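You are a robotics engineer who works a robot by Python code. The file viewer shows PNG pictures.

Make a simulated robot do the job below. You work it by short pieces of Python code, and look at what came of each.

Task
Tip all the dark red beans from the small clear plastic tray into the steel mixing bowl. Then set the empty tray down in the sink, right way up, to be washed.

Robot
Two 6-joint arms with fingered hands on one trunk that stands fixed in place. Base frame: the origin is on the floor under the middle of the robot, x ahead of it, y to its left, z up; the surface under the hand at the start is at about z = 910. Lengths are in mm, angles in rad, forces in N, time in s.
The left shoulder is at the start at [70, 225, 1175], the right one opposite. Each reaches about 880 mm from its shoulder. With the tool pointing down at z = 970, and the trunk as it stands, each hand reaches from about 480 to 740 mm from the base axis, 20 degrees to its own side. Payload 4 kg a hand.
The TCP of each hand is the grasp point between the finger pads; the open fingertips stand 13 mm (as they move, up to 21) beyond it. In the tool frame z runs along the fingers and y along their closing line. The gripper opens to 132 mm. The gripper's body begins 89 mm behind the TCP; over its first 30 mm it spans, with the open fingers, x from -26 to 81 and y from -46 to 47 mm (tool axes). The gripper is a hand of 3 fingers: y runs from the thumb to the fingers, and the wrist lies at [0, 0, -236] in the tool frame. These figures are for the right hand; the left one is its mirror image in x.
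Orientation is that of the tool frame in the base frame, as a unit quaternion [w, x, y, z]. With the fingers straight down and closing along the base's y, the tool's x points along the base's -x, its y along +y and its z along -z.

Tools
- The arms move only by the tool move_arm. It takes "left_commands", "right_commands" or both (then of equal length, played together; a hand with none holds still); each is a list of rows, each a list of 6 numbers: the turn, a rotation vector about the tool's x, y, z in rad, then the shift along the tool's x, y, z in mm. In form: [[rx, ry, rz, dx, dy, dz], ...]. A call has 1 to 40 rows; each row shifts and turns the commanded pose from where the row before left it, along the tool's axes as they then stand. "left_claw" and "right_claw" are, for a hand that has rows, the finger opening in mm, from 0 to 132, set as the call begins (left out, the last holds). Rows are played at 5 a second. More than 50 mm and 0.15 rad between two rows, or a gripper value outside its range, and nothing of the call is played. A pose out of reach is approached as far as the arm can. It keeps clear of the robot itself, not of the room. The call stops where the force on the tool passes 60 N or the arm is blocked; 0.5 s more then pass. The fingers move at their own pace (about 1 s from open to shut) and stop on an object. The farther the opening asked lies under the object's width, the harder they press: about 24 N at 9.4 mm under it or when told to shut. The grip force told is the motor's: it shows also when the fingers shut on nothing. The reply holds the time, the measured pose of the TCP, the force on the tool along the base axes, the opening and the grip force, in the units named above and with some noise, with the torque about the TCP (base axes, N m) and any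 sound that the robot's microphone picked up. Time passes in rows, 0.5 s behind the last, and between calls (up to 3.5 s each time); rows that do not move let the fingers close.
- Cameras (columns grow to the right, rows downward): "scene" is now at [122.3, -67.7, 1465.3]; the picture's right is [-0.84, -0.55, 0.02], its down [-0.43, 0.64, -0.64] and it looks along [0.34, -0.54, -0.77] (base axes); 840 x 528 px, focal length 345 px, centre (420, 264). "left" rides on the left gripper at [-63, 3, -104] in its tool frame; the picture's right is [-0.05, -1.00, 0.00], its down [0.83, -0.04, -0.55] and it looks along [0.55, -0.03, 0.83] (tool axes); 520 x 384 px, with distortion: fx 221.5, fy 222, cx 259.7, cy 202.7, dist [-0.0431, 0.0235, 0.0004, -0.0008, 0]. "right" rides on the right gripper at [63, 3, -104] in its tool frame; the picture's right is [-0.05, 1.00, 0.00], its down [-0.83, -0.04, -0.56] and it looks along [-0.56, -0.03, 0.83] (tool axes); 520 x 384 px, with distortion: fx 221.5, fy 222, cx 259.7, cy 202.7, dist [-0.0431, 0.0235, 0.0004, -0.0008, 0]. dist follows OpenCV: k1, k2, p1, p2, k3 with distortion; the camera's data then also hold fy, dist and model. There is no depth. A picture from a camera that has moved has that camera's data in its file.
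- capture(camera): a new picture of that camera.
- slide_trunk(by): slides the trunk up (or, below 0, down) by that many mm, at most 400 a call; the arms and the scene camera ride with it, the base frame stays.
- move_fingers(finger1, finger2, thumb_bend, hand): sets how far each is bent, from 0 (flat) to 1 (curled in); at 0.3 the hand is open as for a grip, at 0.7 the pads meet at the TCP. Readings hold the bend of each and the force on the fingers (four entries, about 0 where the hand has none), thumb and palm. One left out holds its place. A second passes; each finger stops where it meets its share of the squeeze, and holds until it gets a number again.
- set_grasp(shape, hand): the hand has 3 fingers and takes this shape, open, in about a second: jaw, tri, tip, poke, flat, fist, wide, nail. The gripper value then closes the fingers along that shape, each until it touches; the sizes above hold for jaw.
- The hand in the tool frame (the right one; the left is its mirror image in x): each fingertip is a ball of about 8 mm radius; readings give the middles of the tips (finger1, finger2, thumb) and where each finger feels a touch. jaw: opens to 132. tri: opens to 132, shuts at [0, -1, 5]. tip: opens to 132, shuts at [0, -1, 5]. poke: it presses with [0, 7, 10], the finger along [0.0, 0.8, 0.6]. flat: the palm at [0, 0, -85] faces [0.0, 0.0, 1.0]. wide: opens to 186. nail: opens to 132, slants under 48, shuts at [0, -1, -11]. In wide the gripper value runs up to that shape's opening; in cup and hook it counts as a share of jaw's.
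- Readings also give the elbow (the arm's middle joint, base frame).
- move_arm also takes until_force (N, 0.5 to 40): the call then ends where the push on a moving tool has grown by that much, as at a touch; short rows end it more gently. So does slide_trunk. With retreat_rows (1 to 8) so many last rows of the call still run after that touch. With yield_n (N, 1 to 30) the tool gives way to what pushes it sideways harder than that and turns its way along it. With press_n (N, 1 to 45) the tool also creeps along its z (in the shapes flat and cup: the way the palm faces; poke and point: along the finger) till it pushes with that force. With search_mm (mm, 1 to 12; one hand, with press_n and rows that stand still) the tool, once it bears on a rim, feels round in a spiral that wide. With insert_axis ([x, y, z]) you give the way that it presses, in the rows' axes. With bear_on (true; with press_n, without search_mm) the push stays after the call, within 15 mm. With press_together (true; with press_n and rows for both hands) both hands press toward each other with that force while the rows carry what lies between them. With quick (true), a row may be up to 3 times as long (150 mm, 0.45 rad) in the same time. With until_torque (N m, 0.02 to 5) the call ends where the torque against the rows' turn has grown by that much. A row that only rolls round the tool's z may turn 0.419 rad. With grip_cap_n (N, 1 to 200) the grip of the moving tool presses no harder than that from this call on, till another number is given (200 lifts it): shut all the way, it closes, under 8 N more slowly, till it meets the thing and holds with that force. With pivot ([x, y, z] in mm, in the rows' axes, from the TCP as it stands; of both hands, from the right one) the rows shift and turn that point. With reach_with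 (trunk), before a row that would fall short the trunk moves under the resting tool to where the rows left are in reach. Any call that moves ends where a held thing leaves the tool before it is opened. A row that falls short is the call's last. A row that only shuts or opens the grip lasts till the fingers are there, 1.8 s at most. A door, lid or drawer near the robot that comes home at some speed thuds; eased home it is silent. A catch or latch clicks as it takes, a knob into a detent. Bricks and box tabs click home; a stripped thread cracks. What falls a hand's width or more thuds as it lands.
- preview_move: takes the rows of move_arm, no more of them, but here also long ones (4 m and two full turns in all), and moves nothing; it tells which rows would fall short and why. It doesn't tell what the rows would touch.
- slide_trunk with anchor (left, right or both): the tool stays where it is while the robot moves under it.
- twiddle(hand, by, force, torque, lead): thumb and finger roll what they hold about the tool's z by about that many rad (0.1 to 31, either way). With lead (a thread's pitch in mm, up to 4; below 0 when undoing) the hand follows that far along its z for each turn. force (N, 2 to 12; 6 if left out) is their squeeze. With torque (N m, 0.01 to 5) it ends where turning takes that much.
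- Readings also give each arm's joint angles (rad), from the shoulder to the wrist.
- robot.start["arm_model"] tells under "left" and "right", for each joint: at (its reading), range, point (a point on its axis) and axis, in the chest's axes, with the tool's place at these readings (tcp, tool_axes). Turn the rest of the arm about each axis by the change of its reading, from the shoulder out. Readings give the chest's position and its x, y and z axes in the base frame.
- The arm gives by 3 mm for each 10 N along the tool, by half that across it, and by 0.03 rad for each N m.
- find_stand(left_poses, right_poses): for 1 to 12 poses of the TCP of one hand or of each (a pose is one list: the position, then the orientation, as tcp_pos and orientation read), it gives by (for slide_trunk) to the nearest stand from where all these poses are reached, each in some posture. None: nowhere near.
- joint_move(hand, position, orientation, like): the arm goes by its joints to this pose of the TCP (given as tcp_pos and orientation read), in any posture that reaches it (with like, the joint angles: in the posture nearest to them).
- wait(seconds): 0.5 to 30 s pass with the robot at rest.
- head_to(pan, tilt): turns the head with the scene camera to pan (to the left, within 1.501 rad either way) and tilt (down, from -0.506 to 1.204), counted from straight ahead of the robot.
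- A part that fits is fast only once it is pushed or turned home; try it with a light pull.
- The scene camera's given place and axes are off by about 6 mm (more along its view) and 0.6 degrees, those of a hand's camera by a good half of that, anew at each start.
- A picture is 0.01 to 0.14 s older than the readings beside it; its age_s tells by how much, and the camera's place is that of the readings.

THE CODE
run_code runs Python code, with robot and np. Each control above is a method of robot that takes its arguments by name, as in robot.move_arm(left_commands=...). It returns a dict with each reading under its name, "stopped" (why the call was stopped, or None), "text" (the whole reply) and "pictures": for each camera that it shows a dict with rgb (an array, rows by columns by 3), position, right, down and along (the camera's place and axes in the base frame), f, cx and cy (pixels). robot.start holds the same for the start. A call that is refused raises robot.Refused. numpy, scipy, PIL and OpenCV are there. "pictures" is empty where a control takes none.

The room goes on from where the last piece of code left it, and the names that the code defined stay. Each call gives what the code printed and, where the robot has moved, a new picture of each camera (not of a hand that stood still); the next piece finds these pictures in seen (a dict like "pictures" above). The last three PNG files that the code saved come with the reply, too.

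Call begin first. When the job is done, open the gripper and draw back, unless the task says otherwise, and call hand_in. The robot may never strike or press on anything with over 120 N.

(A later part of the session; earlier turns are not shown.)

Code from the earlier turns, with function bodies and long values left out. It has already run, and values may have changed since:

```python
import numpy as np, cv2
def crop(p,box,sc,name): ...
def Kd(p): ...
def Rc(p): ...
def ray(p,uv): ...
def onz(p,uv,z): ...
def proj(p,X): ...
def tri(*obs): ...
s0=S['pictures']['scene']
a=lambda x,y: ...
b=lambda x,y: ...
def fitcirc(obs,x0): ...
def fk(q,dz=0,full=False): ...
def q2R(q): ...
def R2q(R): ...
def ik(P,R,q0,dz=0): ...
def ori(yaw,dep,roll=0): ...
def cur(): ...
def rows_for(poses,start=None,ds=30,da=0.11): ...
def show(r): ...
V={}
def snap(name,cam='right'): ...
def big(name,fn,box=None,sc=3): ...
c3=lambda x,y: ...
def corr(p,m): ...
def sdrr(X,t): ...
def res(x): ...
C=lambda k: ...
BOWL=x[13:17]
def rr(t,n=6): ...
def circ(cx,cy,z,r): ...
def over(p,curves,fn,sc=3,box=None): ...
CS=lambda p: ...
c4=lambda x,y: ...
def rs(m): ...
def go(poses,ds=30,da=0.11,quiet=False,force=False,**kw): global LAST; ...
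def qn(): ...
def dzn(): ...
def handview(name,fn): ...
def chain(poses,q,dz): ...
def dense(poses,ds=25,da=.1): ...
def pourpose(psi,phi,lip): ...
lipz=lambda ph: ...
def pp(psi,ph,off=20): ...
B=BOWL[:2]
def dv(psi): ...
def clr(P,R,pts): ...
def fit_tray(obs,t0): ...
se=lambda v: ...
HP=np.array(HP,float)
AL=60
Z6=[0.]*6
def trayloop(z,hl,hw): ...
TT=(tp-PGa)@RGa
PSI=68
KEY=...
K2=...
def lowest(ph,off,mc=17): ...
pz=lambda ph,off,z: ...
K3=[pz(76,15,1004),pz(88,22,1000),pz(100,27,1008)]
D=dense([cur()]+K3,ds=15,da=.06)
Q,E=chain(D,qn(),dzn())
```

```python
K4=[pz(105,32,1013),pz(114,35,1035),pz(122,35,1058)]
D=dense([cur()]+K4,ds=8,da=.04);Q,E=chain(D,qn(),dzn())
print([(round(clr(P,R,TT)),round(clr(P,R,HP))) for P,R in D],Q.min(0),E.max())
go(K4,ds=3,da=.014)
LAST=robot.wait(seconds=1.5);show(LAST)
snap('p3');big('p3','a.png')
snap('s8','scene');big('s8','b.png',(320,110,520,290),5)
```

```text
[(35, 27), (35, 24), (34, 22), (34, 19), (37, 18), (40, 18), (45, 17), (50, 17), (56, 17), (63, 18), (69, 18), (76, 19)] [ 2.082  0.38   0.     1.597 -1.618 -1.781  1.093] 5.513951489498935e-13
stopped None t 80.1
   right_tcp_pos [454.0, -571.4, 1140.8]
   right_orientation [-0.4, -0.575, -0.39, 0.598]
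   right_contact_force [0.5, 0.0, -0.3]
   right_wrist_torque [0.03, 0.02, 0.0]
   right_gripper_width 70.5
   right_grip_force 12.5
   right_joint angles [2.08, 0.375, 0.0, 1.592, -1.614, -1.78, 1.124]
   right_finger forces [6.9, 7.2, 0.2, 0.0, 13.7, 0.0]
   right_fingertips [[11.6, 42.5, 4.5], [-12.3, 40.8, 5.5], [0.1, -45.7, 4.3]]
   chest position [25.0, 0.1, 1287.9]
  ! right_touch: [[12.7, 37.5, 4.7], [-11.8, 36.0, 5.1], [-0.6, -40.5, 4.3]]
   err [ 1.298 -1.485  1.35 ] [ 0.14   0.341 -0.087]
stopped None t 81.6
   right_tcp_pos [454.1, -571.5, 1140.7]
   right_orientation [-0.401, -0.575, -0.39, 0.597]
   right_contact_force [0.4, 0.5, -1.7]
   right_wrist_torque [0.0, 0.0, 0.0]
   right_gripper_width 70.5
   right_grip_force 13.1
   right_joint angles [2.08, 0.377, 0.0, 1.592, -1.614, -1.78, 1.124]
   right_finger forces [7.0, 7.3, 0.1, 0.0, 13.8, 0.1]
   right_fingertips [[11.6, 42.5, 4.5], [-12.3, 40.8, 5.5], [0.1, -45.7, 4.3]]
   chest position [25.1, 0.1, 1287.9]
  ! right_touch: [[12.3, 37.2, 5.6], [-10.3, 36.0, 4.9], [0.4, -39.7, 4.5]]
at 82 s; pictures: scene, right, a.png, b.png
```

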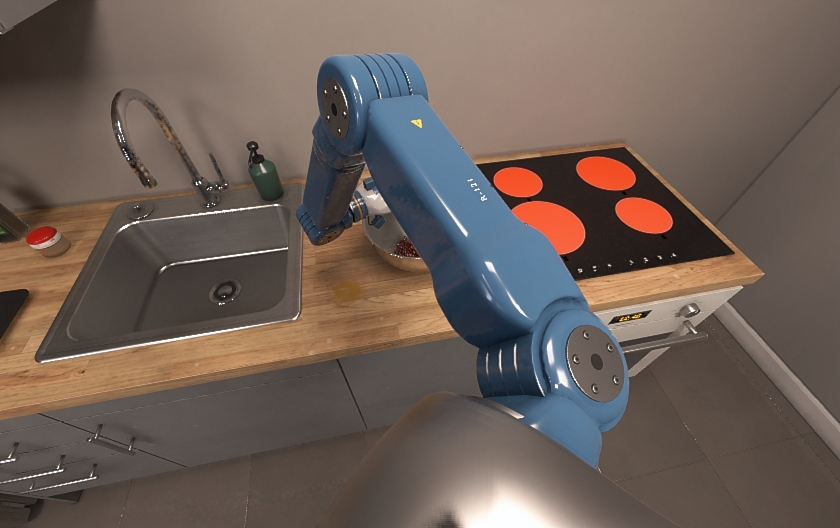

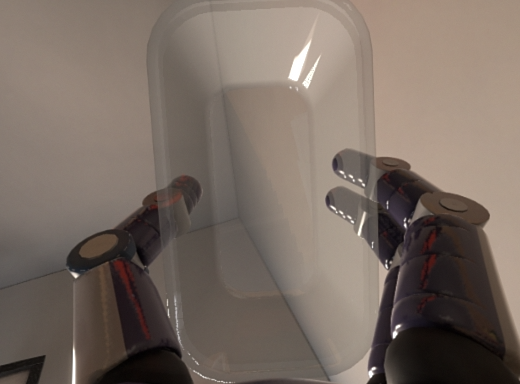

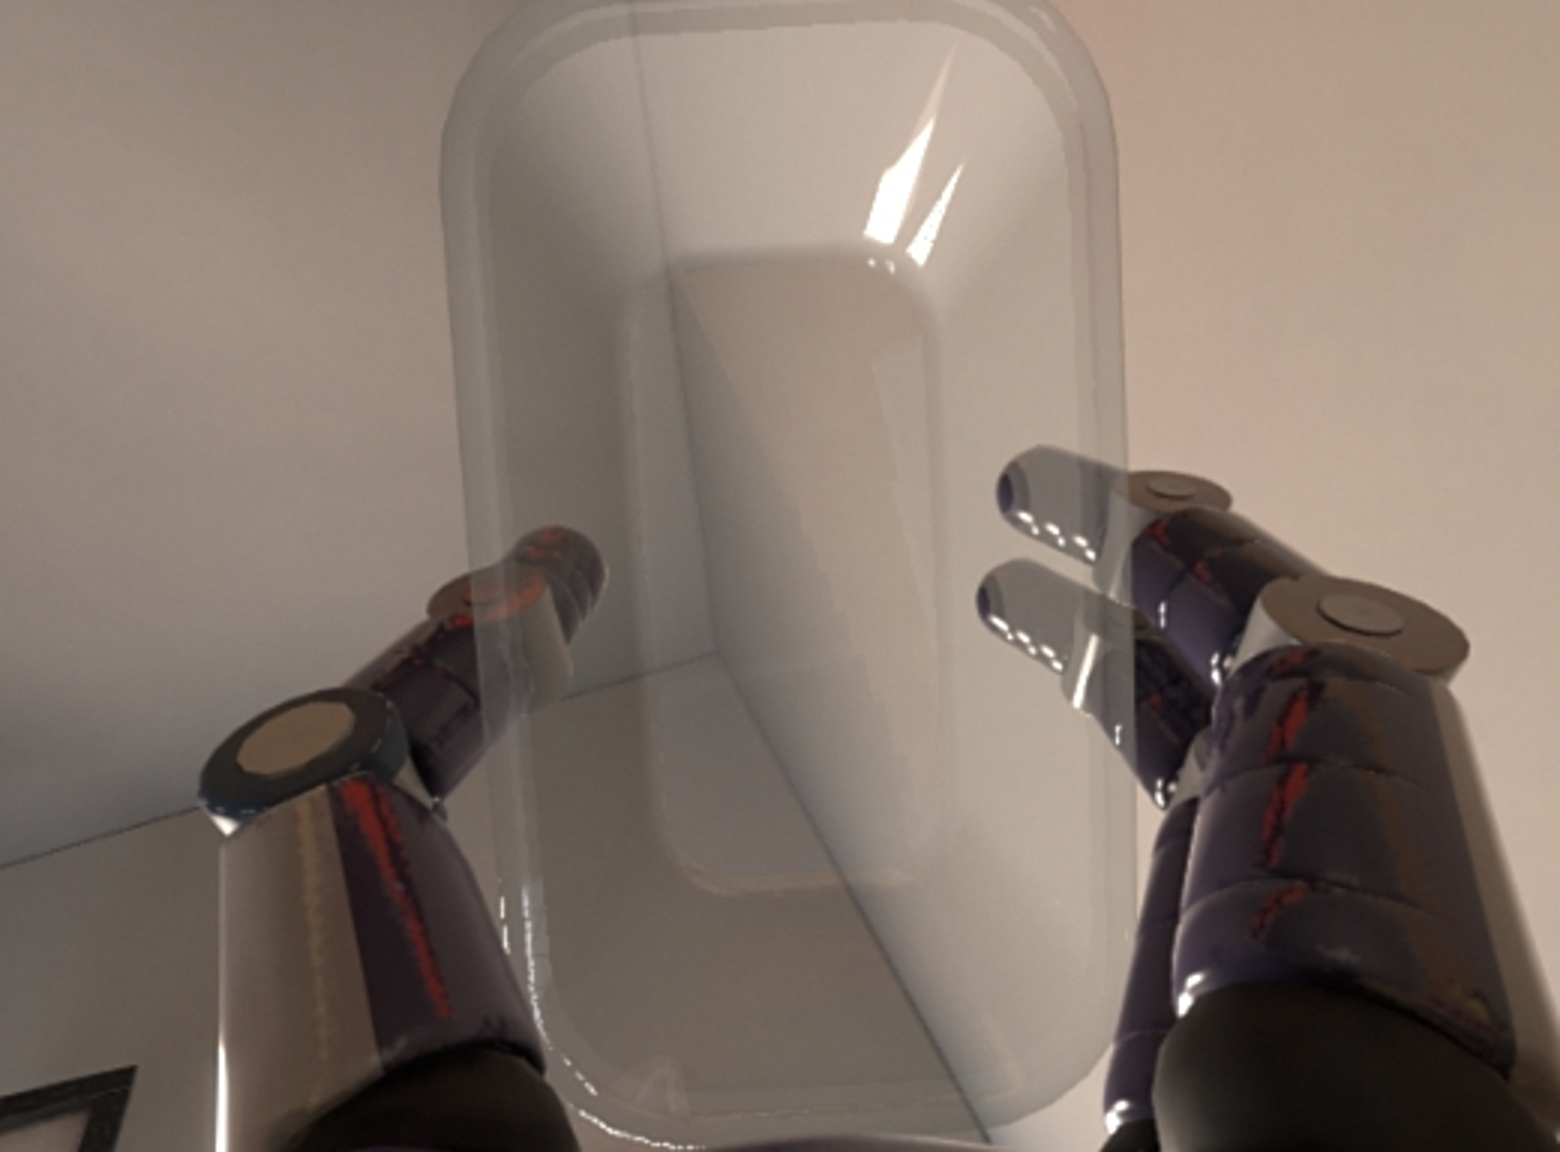

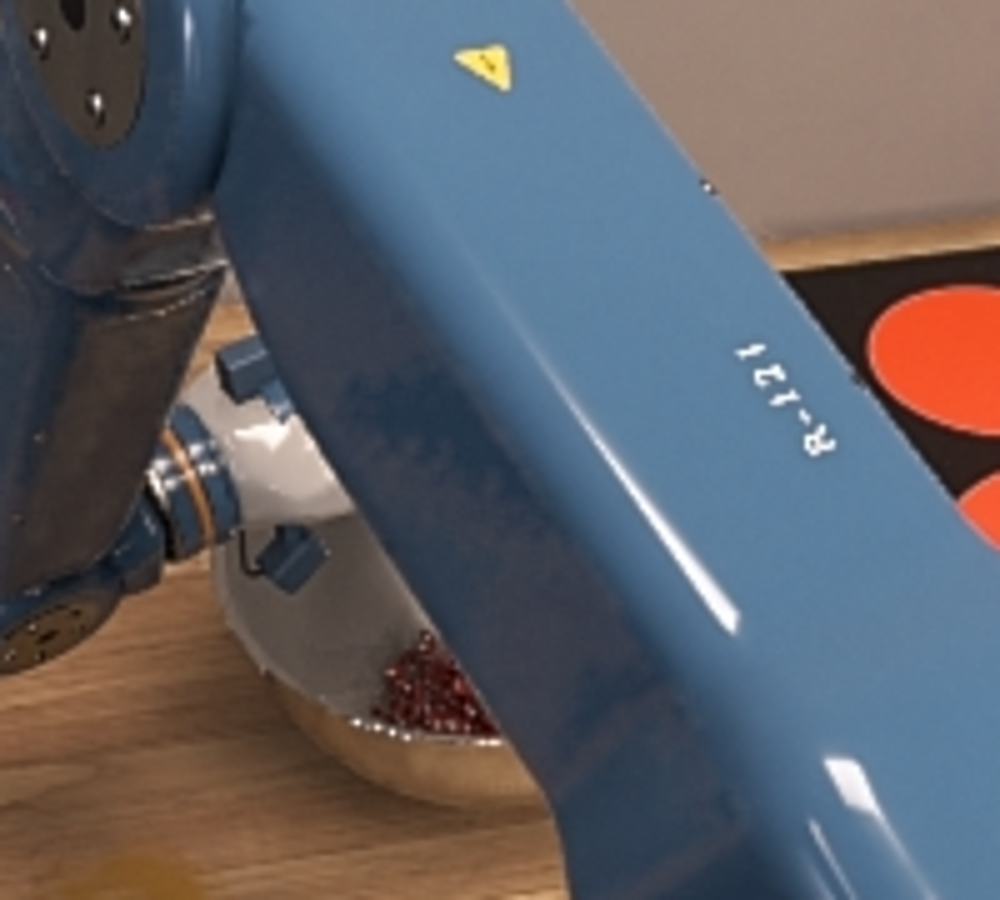

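```python
K5=[pz(105,25,1065),pz(85,15,1062),pz(65,0,1068),pourpose(PSI,45,np.r_[B+[35,28],1092]),KEY[3]]
D=dense([cur()]+K5,ds=15,da=.08);Q,E=chain(D,qn(),dzn())
print(min(min(clr(P,R,TT),clr(P,R,HP)) for P,R in D),Q.max(0),E.max())
go(K5,ds=15,da=.07)
snap('p4');big('p4','a.png')
snap('s9','scene');big('s9','b.png',(280,130,520,330),5)
```

```text
20.060875839034022 [ 2.801  1.03   0.     1.722 -0.924 -1.29   1.121] 1.0122952664690826e-11
stopped None t 87.8
   right_tcp_pos [488.1, -580.9, 1122.6]
   right_orientation [-0.015, 0.827, 0.561, 0.012]
   right_contact_force [-0.5, 0.7, -0.4]
   right_wrist_torque [0.02, 0.01, 0.0]
   right_gripper_width 70.5
   right_grip_force 13.4
   right_joint angles [2.751, 1.025, 0.0, 1.335, -0.915, -1.293, 0.161]
   right_finger forces [6.9, 7.2, 0.0, 0.1, 13.6, 0.1]
   right_fingertips [[11.6, 42.5, 4.5], [-12.3, 40.8, 5.5], [0.1, -45.7, 4.3]]
   chest position [24.9, 0.0, 1287.9]
  ! right_touch: [[12.5, 37.8, 5.6], [-11.1, 35.4, 4.4], [-0.2, -39.5, 3.6]]
   err [-1.007  0.578  0.691] [0.339 0.565 0.314]
at 88 s; pictures: scene, right, a.png, b.png
```

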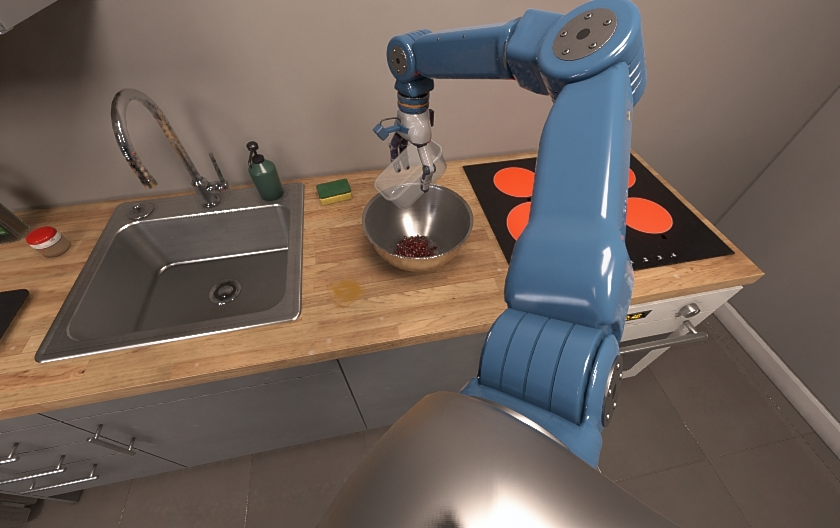

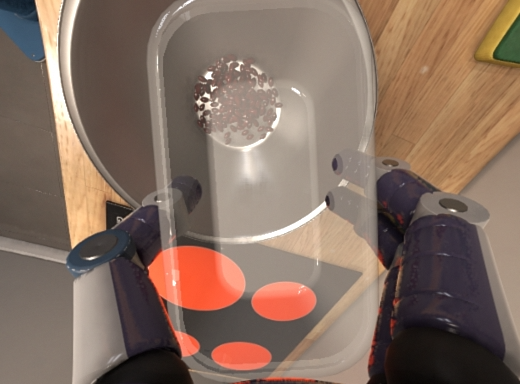

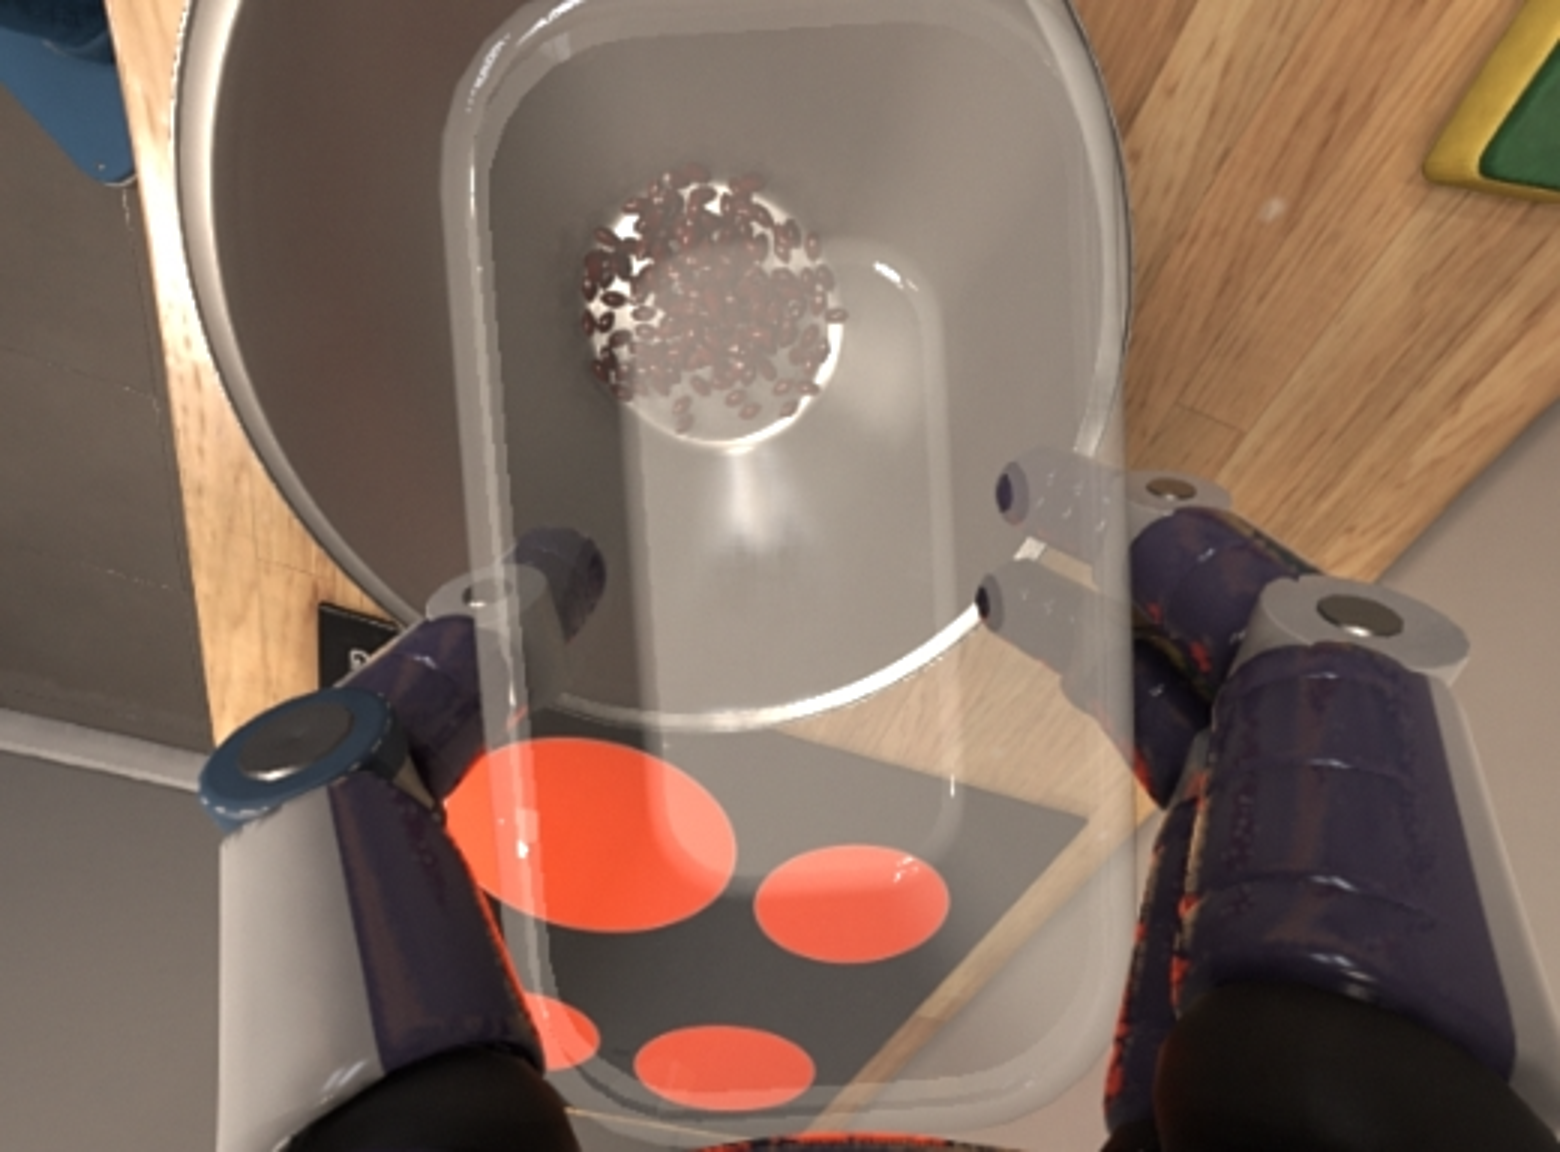

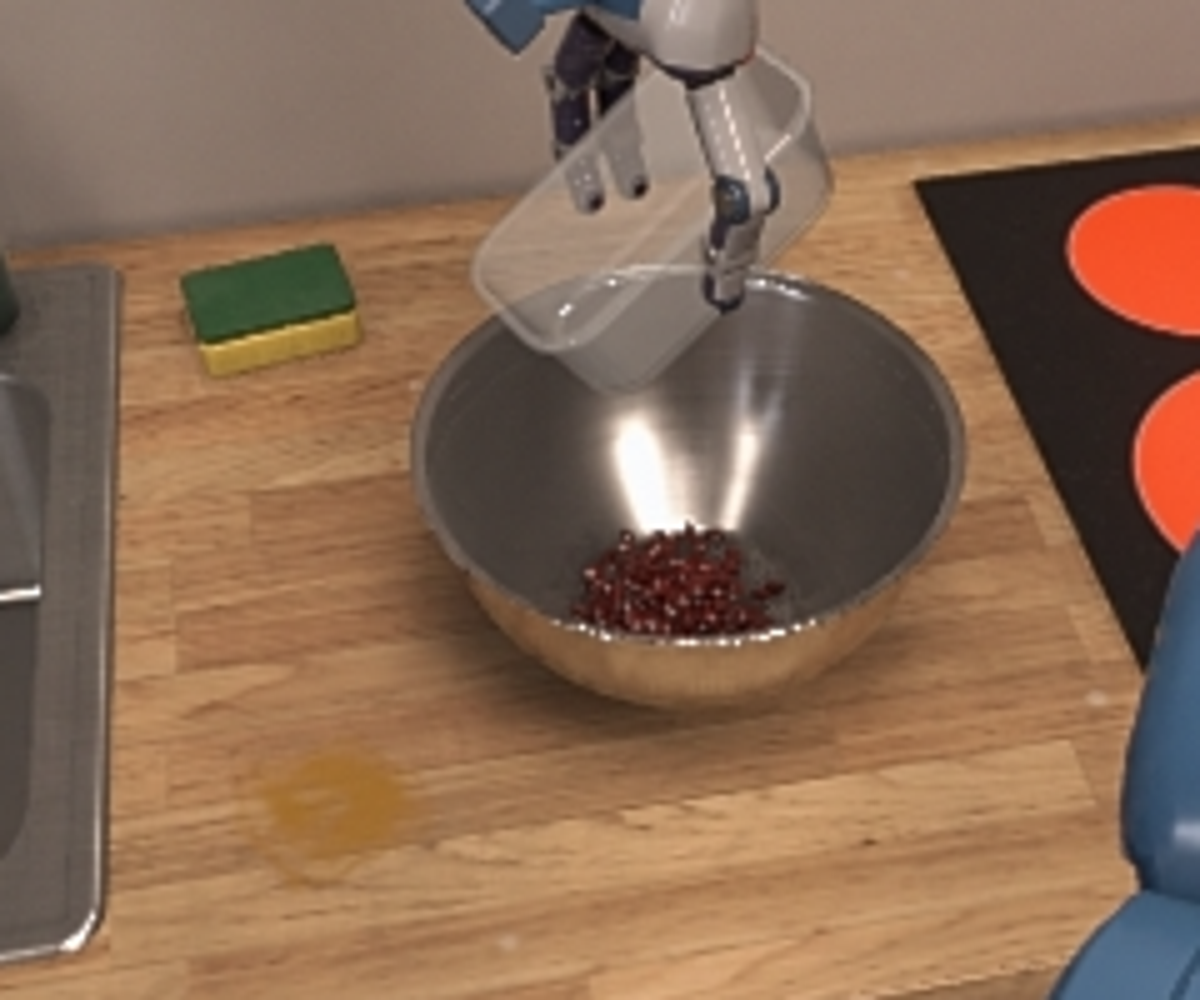

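```python
print('spout',tri((CS(s0),c4(458,540)),(CS(V['s9']),(150,183)),(CS(V['s5']),(99,115))))
RS=ori(0,AL)
K6=[KEY[2],KEY[1],(np.array([680,-330,1120.]),RS),(np.array([700,-247,1110.]),RS)]
D=dense([cur()]+K6);Q,E=chain(D,qn(),dzn());print(Q.min(0),Q.max(0),Q[-1],E.max())
D2=dense([(np.array([700,-247,990.]),RS),(np.array([800,-247,965.]),RS)]);Q2,E=chain(D2,Q[-1],dzn()-120);print(Q2[-1],E.max())
D3=dense([(np.array([800,-247,905.]),RS),(np.array([800,-247,765.]),RS)]);Q3,E=chain(D3,Q2[-1],dzn()-180);print(Q3[0],Q3[-1],E.max(),fk(Q3[-1],dzn()-180,True)[2][[3,5]])
go(K6,ds=18,da=.08)
LAST=robot.slide_trunk(by=-120);show(LAST)
snap('k0');big('k0','a.png')
```

```text
spout (array([ 950.613, -244.897, 1112.484]), [np.float64(1.4), np.float64(0.4), np.float64(1.0)])
[ 2.442  0.069  0.     1.323 -0.909 -1.3    0.15 ] [ 2.779  1.023  0.     1.639 -0.078 -0.297  1.67 ] [ 2.442  0.069  0.     1.602 -0.078 -0.297  1.58 ] 1.1861493992270257e-11
[ 2.093  0.046  0.     1.004  0.001 -0.547  1.525] 1.1042703839501023e-11
[ 2.089  0.046  0.     0.995  0.001 -0.551  1.525] [ 1.789  0.043  0.     0.86   0.035 -0.387  1.498] 8.141271297715751e-11 [[ 413.157 -237.294 1140.975]
 [ 681.945 -246.987  969.728]]
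stopped None t 95.2
   right_tcp_pos [701.2, -248.2, 1109.3]
   right_orientation [0.002, 0.965, -0.002, 0.263]
   right_contact_force [-0.2, 0.5, -1.0]
   right_wrist_torque [-0.01, 0.01, 0.01]
   right_gripper_width 70.9
   right_grip_force 13.6
   right_joint angles [2.44, 0.065, 0.0, 1.606, -0.089, -0.284, 1.597]
   right_finger forces [6.9, 7.3, 0.1, 0.1, 13.8, 0.0]
   right_fingertips [[11.6, 42.5, 4.5], [-12.3, 40.8, 5.5], [0.1, -45.7, 4.3]]
   chest position [25.2, -0.1, 1287.9]
  ! right_touch: [[12.2, 37.6, 4.3], [-12.0, 36.5, 5.6], [0.8, -39.6, 4.5]]
   err [ 1.2 -1.2 -0.7] [-0.162 -0.49  -0.281]
stopped None t 97.2
   right_tcp_pos [701.0, -248.3, 989.5]
   right_orientation [0.002, 0.965, -0.002, 0.263]
   right_contact_force [-0.4, 0.5, -0.3]
   right_wrist_torque [0.02, 0.0, 0.0]
   right_gripper_width 70.9
   right_grip_force 13.4
   right_joint angles [2.428, 0.063, 0.0, 1.593, -0.086, -0.284, 1.595]
   right_finger forces [6.9, 7.3, 0.0, 0.1, 13.7, 0.1]
   right_fingertips [[11.6, 42.5, 4.5], [-12.3, 40.8, 5.5], [0.1, -45.7, 4.3]]
   chest position [22.5, -1.4, 1172.5]
  ! right_touch: [[11.3, 36.6, 3.6], [-11.7, 36.0, 5.5], [-0.6, -40.1, 4.0]]
at 97 s; pictures: scene, right, left, a.png
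```

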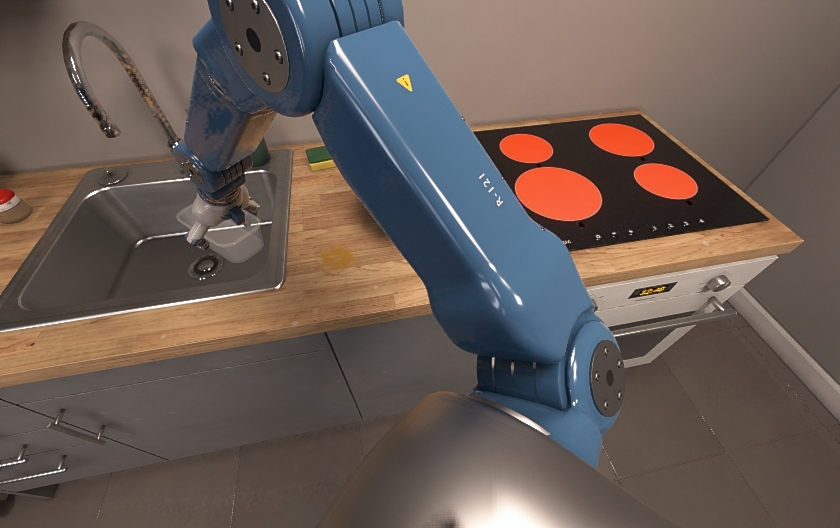

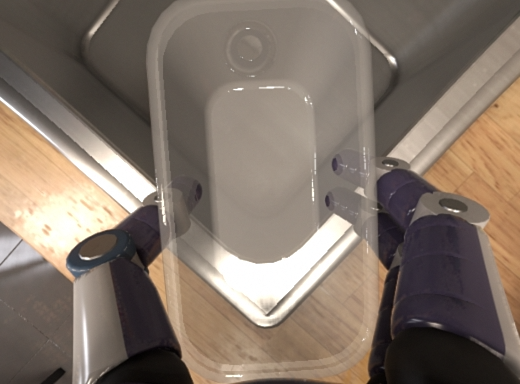

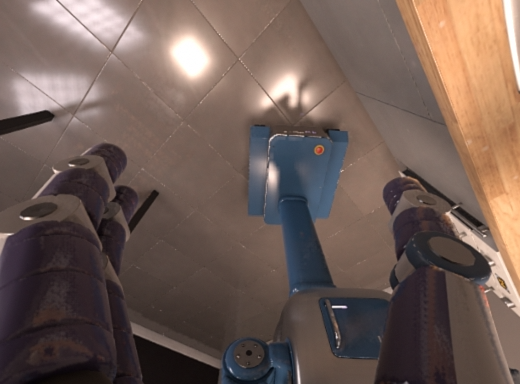

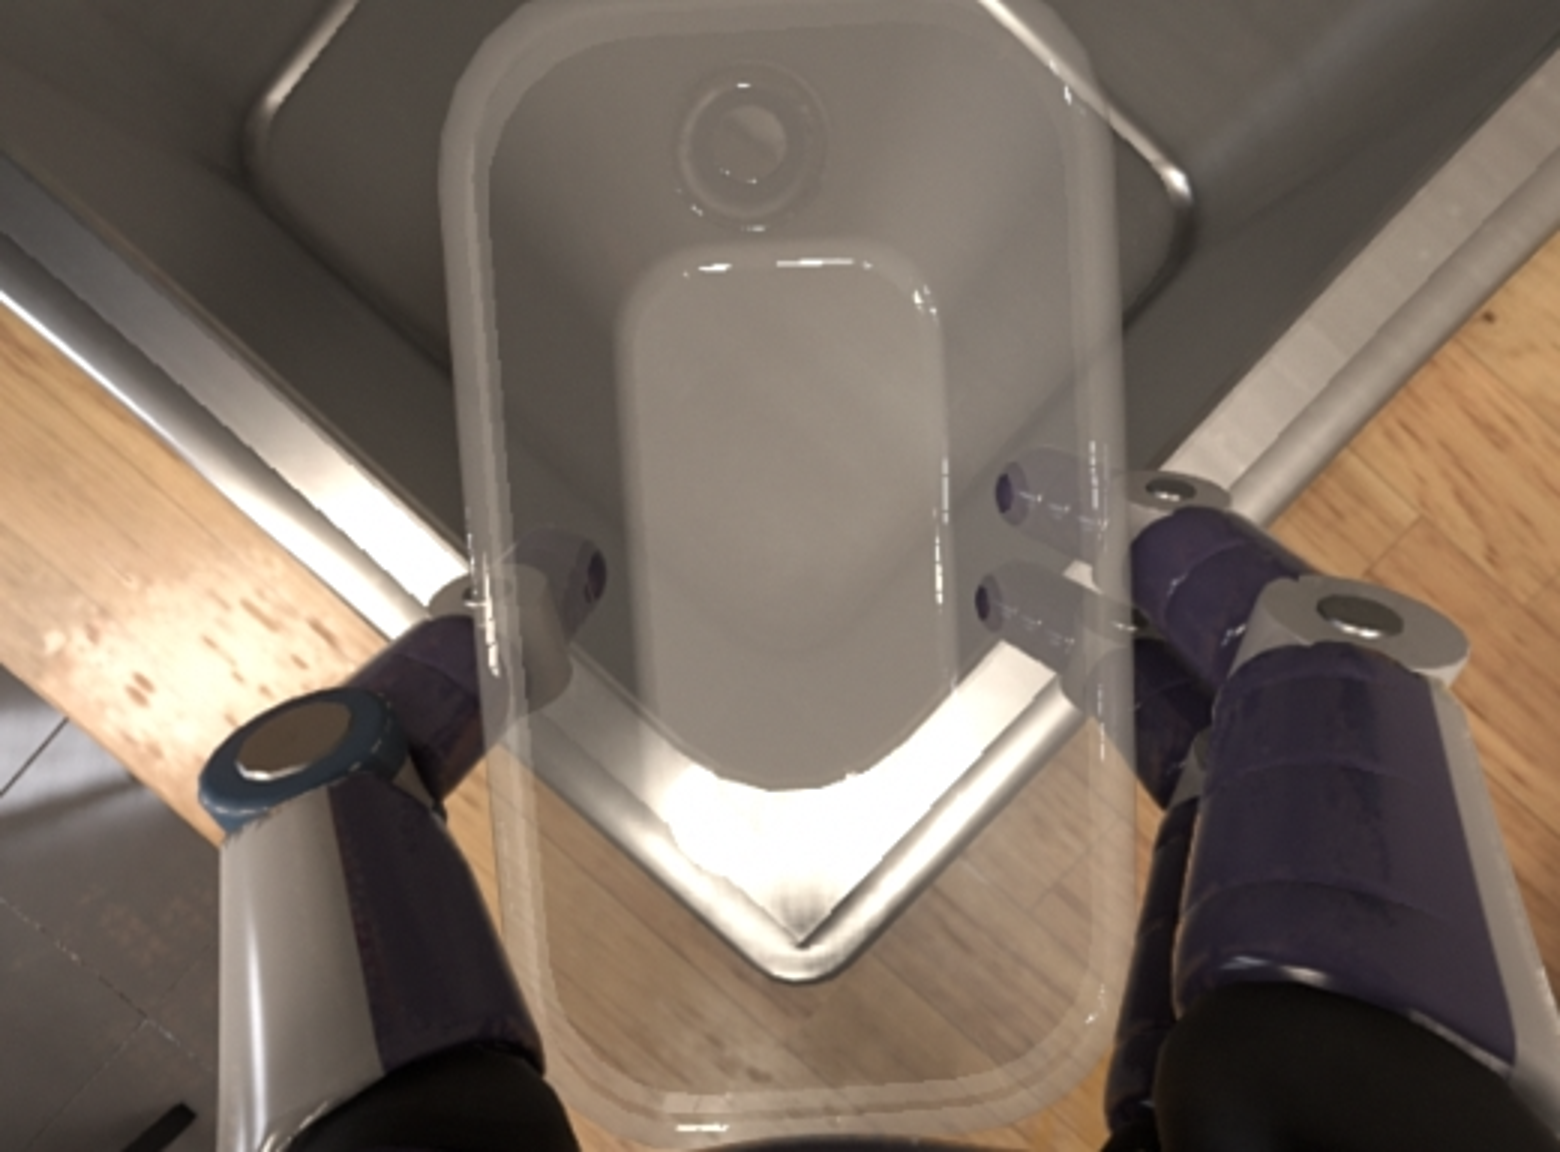

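```python
go([((808,-246,968),RS)],ds=15,quiet=True)
LAST=robot.slide_trunk(by=-60)
go([((808,-246,850),RS)],ds=12,quiet=True)
go([((808,-246,795),RS)],ds=5,until_force=4)
snap('k1');big('k1','a.png')
snap('s10','scene');big('s10','b.png',(60,100,340,330),4)
```

```text
err [ 1.7  0.5 -2.2] [-0.081  0.093 -0.14 ]
   err [ 1.6 -0.5  0.9] [-0.089 -0.269  0.332]
stopped None t 106.0
   right_tcp_pos [807.9, -245.9, 793.3]
   right_orientation [0.002, 0.966, -0.002, 0.258]
   right_contact_force [-0.7, -0.8, -1.3]
   right_wrist_torque [0.01, -0.01, -0.01]
   right_gripper_width 70.9
   right_grip_force 13.1
   right_joint angles [1.822, 0.035, 0.0, 0.838, 0.016, -0.443, 1.524]
   right_finger forces [6.9, 7.2, 0.0, 0.1, 13.8, 0.0]
   right_fingertips [[11.6, 42.5, 4.5], [-12.3, 40.8, 5.5], [0.1, -45.7, 4.3]]
   chest position [21.2, 0.1, 1110.0]
  ! right_touch: [[12.1, 37.1, 3.6], [-11.3, 35.7, 5.1], [-0.5, -39.9, 3.7]]
   err [-0.1  0.1 -1.7] [-0.162  0.093 -0.281]
at 106 s; pictures: scene, right, left, a.png, b.png
```

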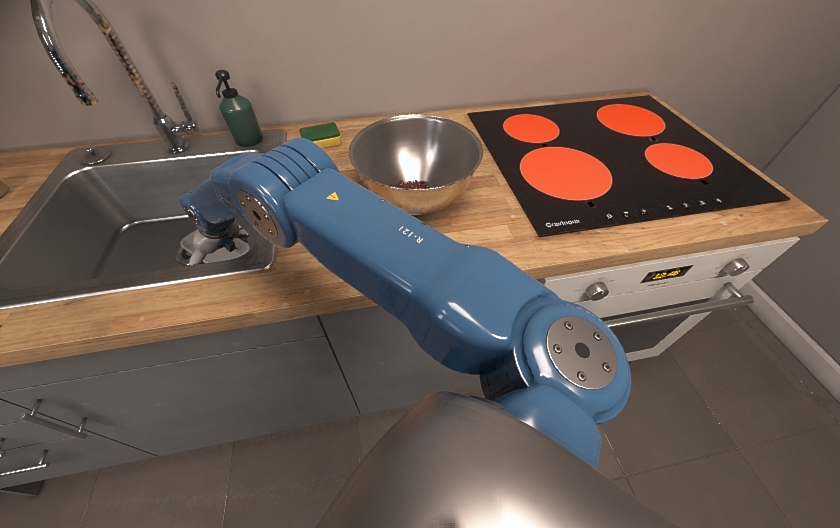

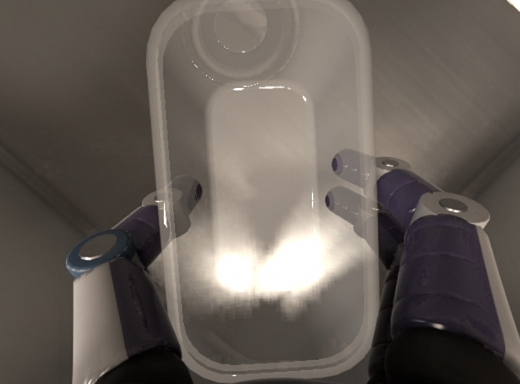

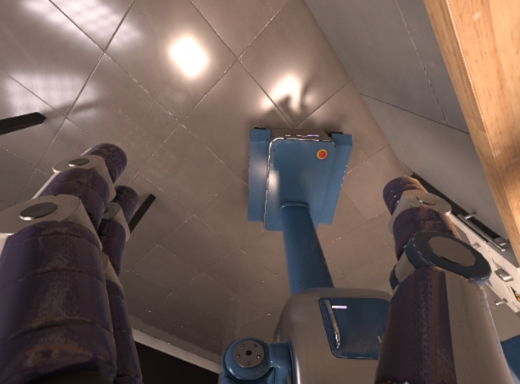

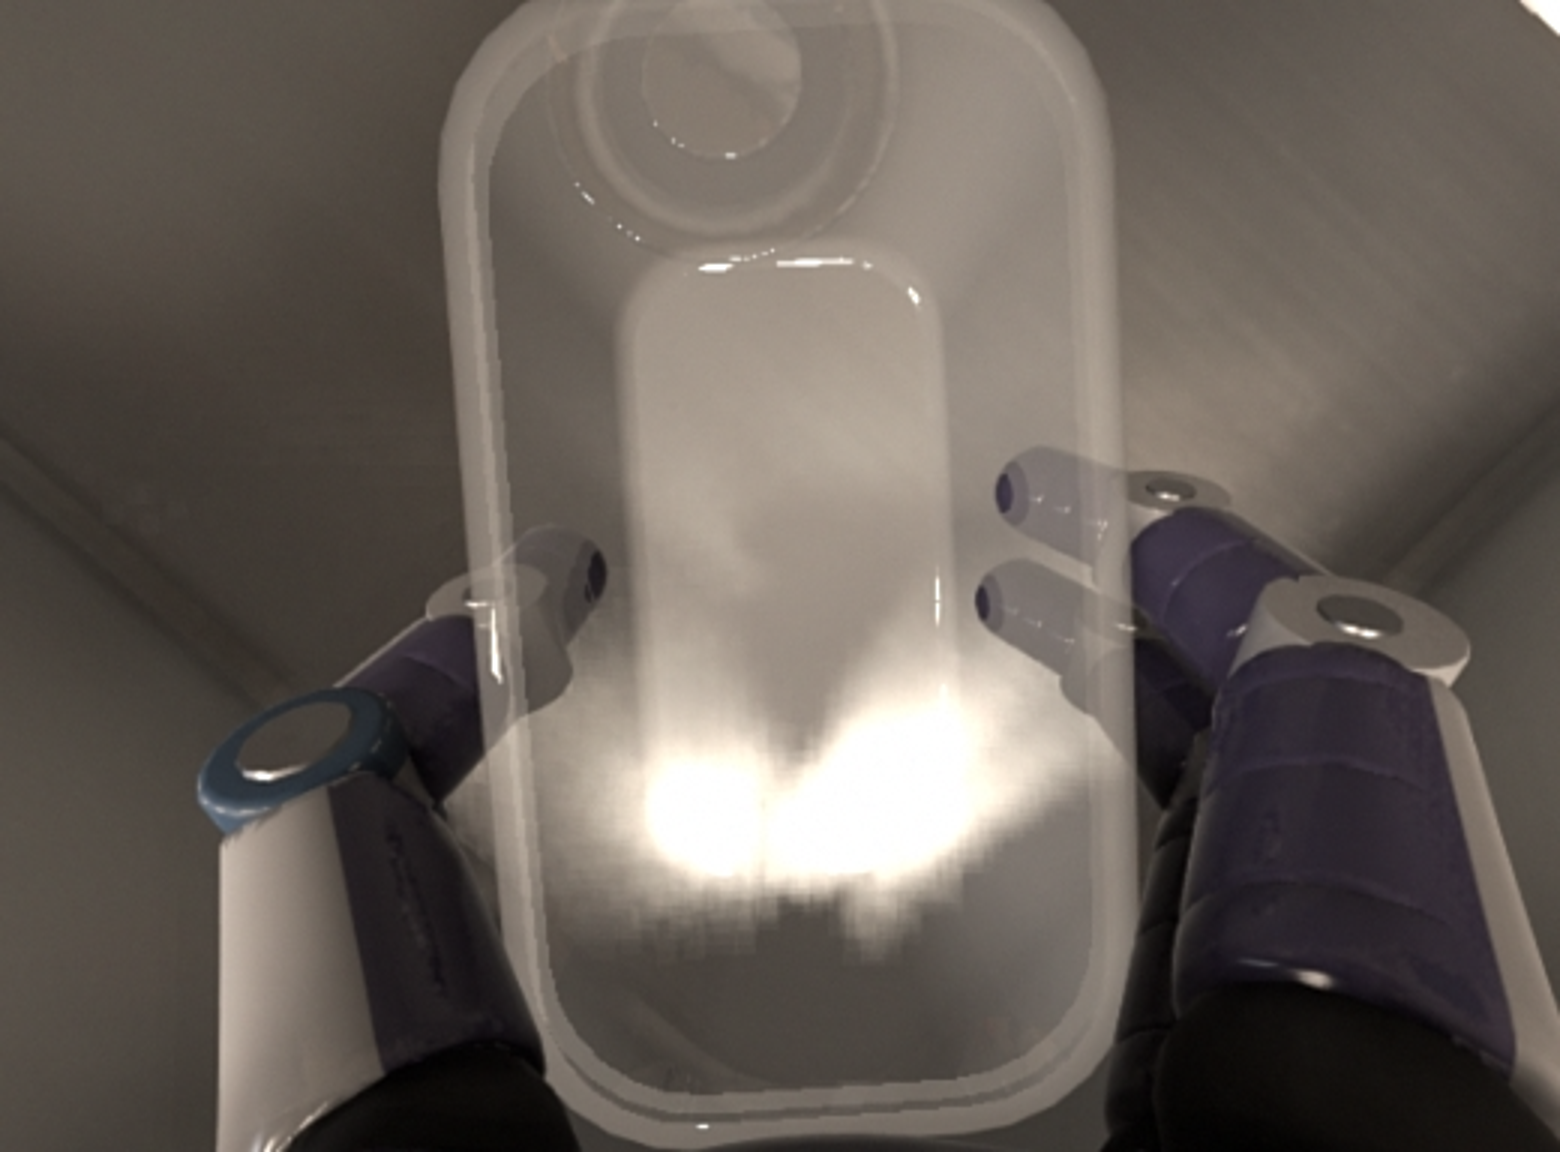

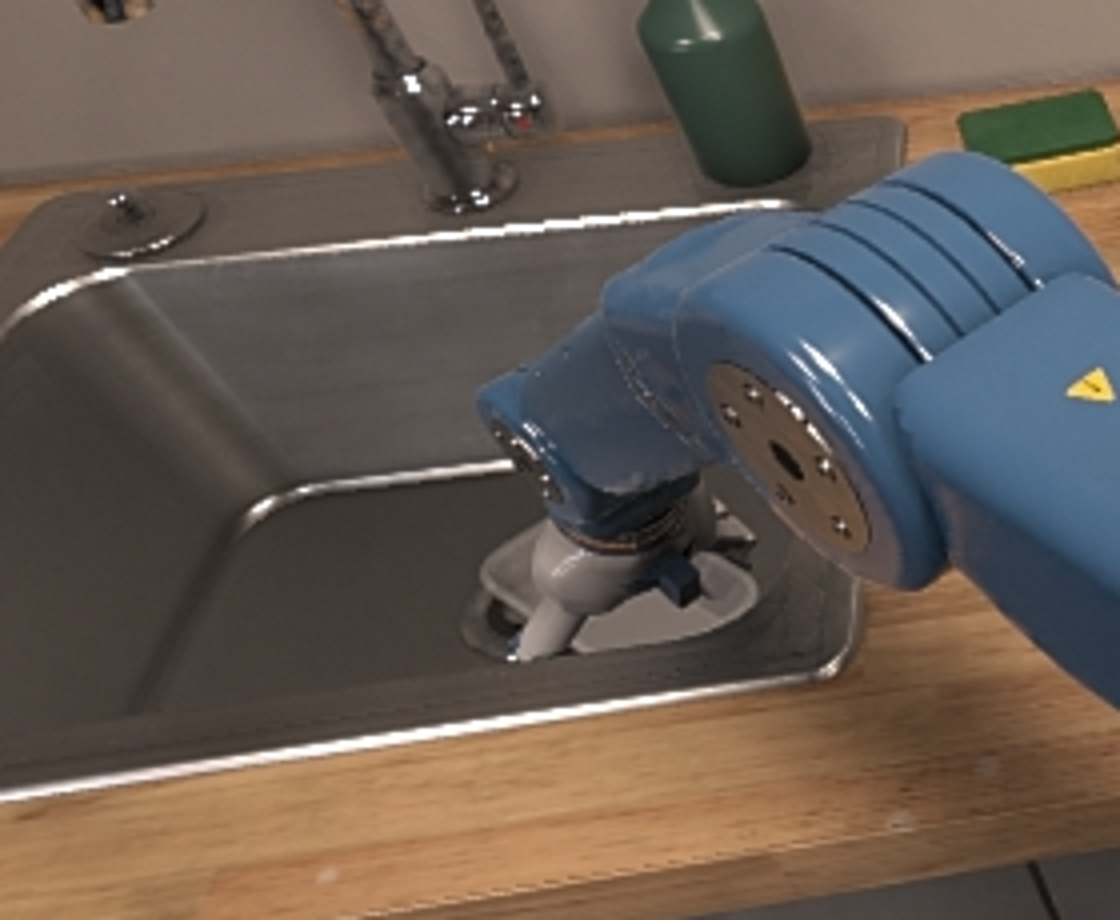

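```python
print(tri((C('k1'),c3(722,78)),(C('k0'),c3(748,143)),(C('r6'),c3(727,287)),(C('g4'),c3(116,275))))
go([((806,-246,752),RS)],ds=1.5,until_force=2.5)
print([l for l in LAST['text'].split('\n') if not l.startswith(('left_','right_'))])
LAST=robot.wait(seconds=0.6);print(LAST['right_mean force'],LAST['right_tcp_pos'],LAST['right_wrist_torque'])
snap('k2');big('k2','a.png')
```

```text
(array([ 934.438, -229.957,  735.796]), [np.float64(1.2), np.float64(0.3), np.float64(0.9), np.float64(1.3)])
stopped stopped in row 20 (right hand): the force on the tool changed by as much as was asked; the commanded pose now lies on the row's line, as far along as the tool got t 110.6
   right_tcp_pos [805.7, -245.4, 770.0]
   right_orientation [0.0, 0.966, -0.001, 0.259]
   right_contact_force [-0.1, -0.6, 0.5]
   right_wrist_torque [0.0, -0.03, -0.02]
   right_gripper_width 70.8
   right_grip_force 12.8
   right_joint angles [1.772, 0.037, 0.0, 0.813, 0.026, -0.414, 1.515]
   right_finger forces [7.0, 7.6, 0.1, 0.0, 14.4, 0.1]
   right_fingertips [[11.8, 42.0, 5.5], [-12.3, 40.8, 5.5], [0.7, -46.5, 4.2]]
   chest position [21.1, 0.1, 1110.0]
  ! right_touch: [[11.7, 36.7, 4.0], [-11.9, 35.6, 3.5], [0.2, -40.0, 2.9]]
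['time: 110.6', "right joints allow a turn about the tool's z of: [1.396, -4.538]", 'trunk travel left (down, up): [-645.0, 195.0]', 'chest position: [21.1, 0.1, 1110.0]', 'chest axes: [[0.9998, 0.0, -0.0193], [0.0, 1.0, 0.0], [0.0193, 0.0, 0.9998]]', 'head pan, tilt: [-0.991, 0.869]', "stopped in row 20 (right hand): the force on the tool changed by as much as was asked; the commanded pose now lies on the row's line, as far along as the tool got"]
[-0.42, -0.05, -0.69] [805.5, -245.7, 769.7] [-0.02, -0.01, -0.02]
at 111 s; pictures: scene, right, a.png
```

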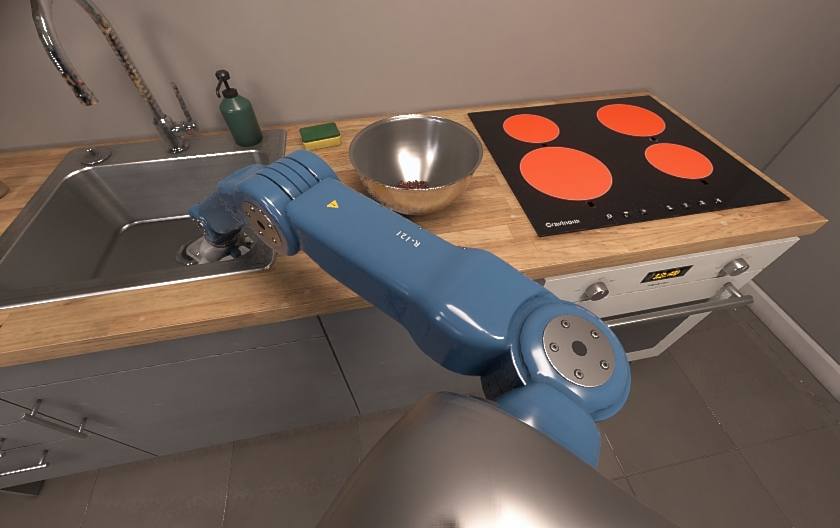

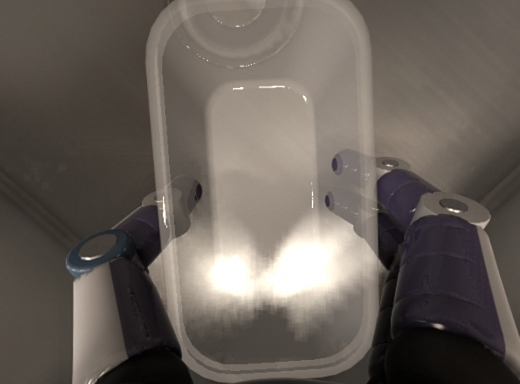

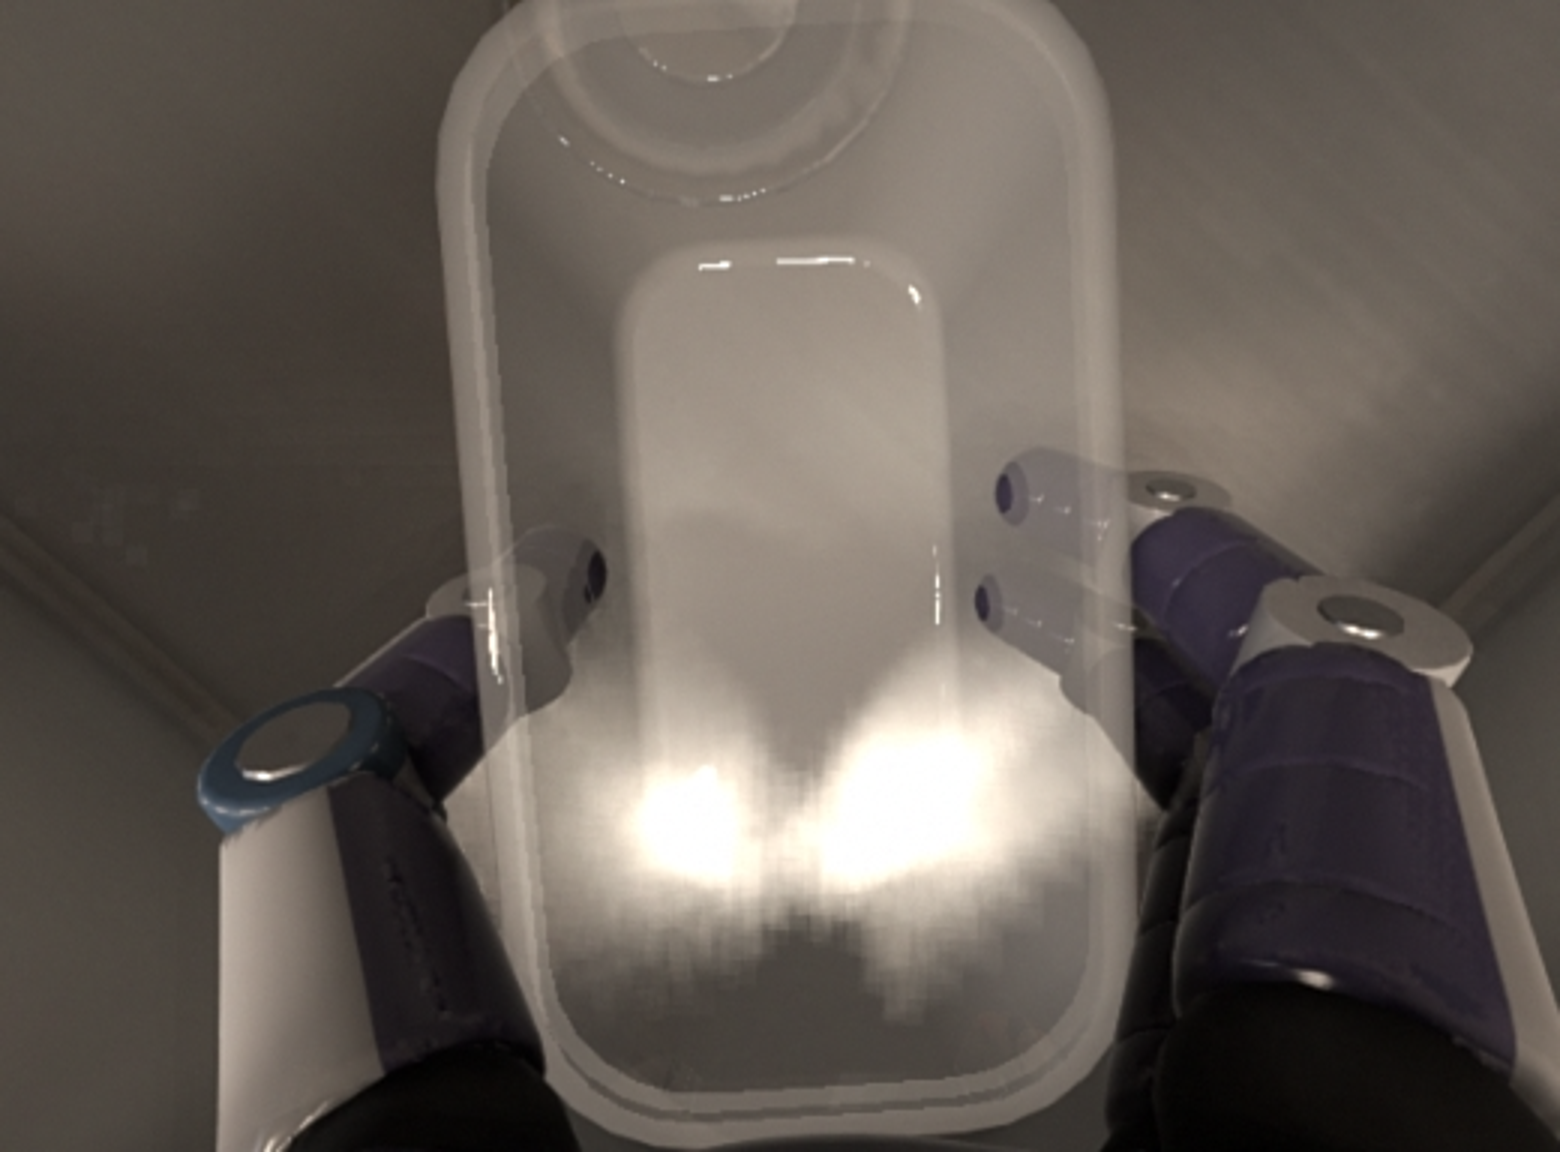

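```python
LAST=robot.move_arm(right_commands=[Z6]*4,right_claw=92)
LAST=robot.move_arm(right_commands=[Z6]*4,right_claw=120);show(LAST)
snap('k3');big('k3','a.png')
P,R=cur()
go([(P+[0,0,55],RS)],ds=6,quiet=True,until_force=5)
go([(P+[0,0,130],RS),(np.array([770,-246,980.]),RS)],ds=15)
snap('k4');big('k4','b.png')
```

```text
stopped None t 114.7
   right_tcp_pos [805.2, -245.7, 769.7]
   right_orientation [0.0, 0.966, -0.002, 0.259]
   right_contact_force [0.1, 0.5, -0.3]
   right_wrist_torque [0.01, 0.02, 0.0]
   right_gripper_width 118.1
   right_grip_force 0.1
   right_joint angles [1.775, 0.037, 0.0, 0.822, 0.028, -0.41, 1.513]
   right_finger forces [0.0, 0.0, 0.1, 0.0, 0.1, 0.0]
   right_fingertips [[12.3, 67.0, 5.0], [-12.2, 67.3, 4.8], [-0.2, -68.4, 3.6]]
   chest position [21.1, 0.1, 1110.0]
   err [ 0.6 -1.1  3.8] [0.132 0.204 0.392]
stopped None t 120.0
   right_tcp_pos [766.2, -245.3, 978.3]
   right_orientation [0.001, 0.965, -0.001, 0.261]
   right_contact_force [-0.1, 1.0, -0.4]
   right_wrist_torque [0.02, 0.01, 0.0]
   right_gripper_width 118.2
   right_grip_force 0.1
   right_joint angles [2.316, 0.04, 0.0, 1.203, -0.021, -0.567, 1.55]
   right_finger forces [0.1, 0.0, 0.0, 0.0, 0.0, 0.0]
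   right_fingertips [[12.3, 67.0, 5.0], [-12.2, 67.3, 4.8], [-0.2, -68.4, 3.6]]
   chest position [20.9, 0.1, 1110.0]
   err [-3.8  0.7 -1.7] [-0.081 -0.269 -0.14 ]
at 120 s; pictures: scene, right, a.png, b.png
```

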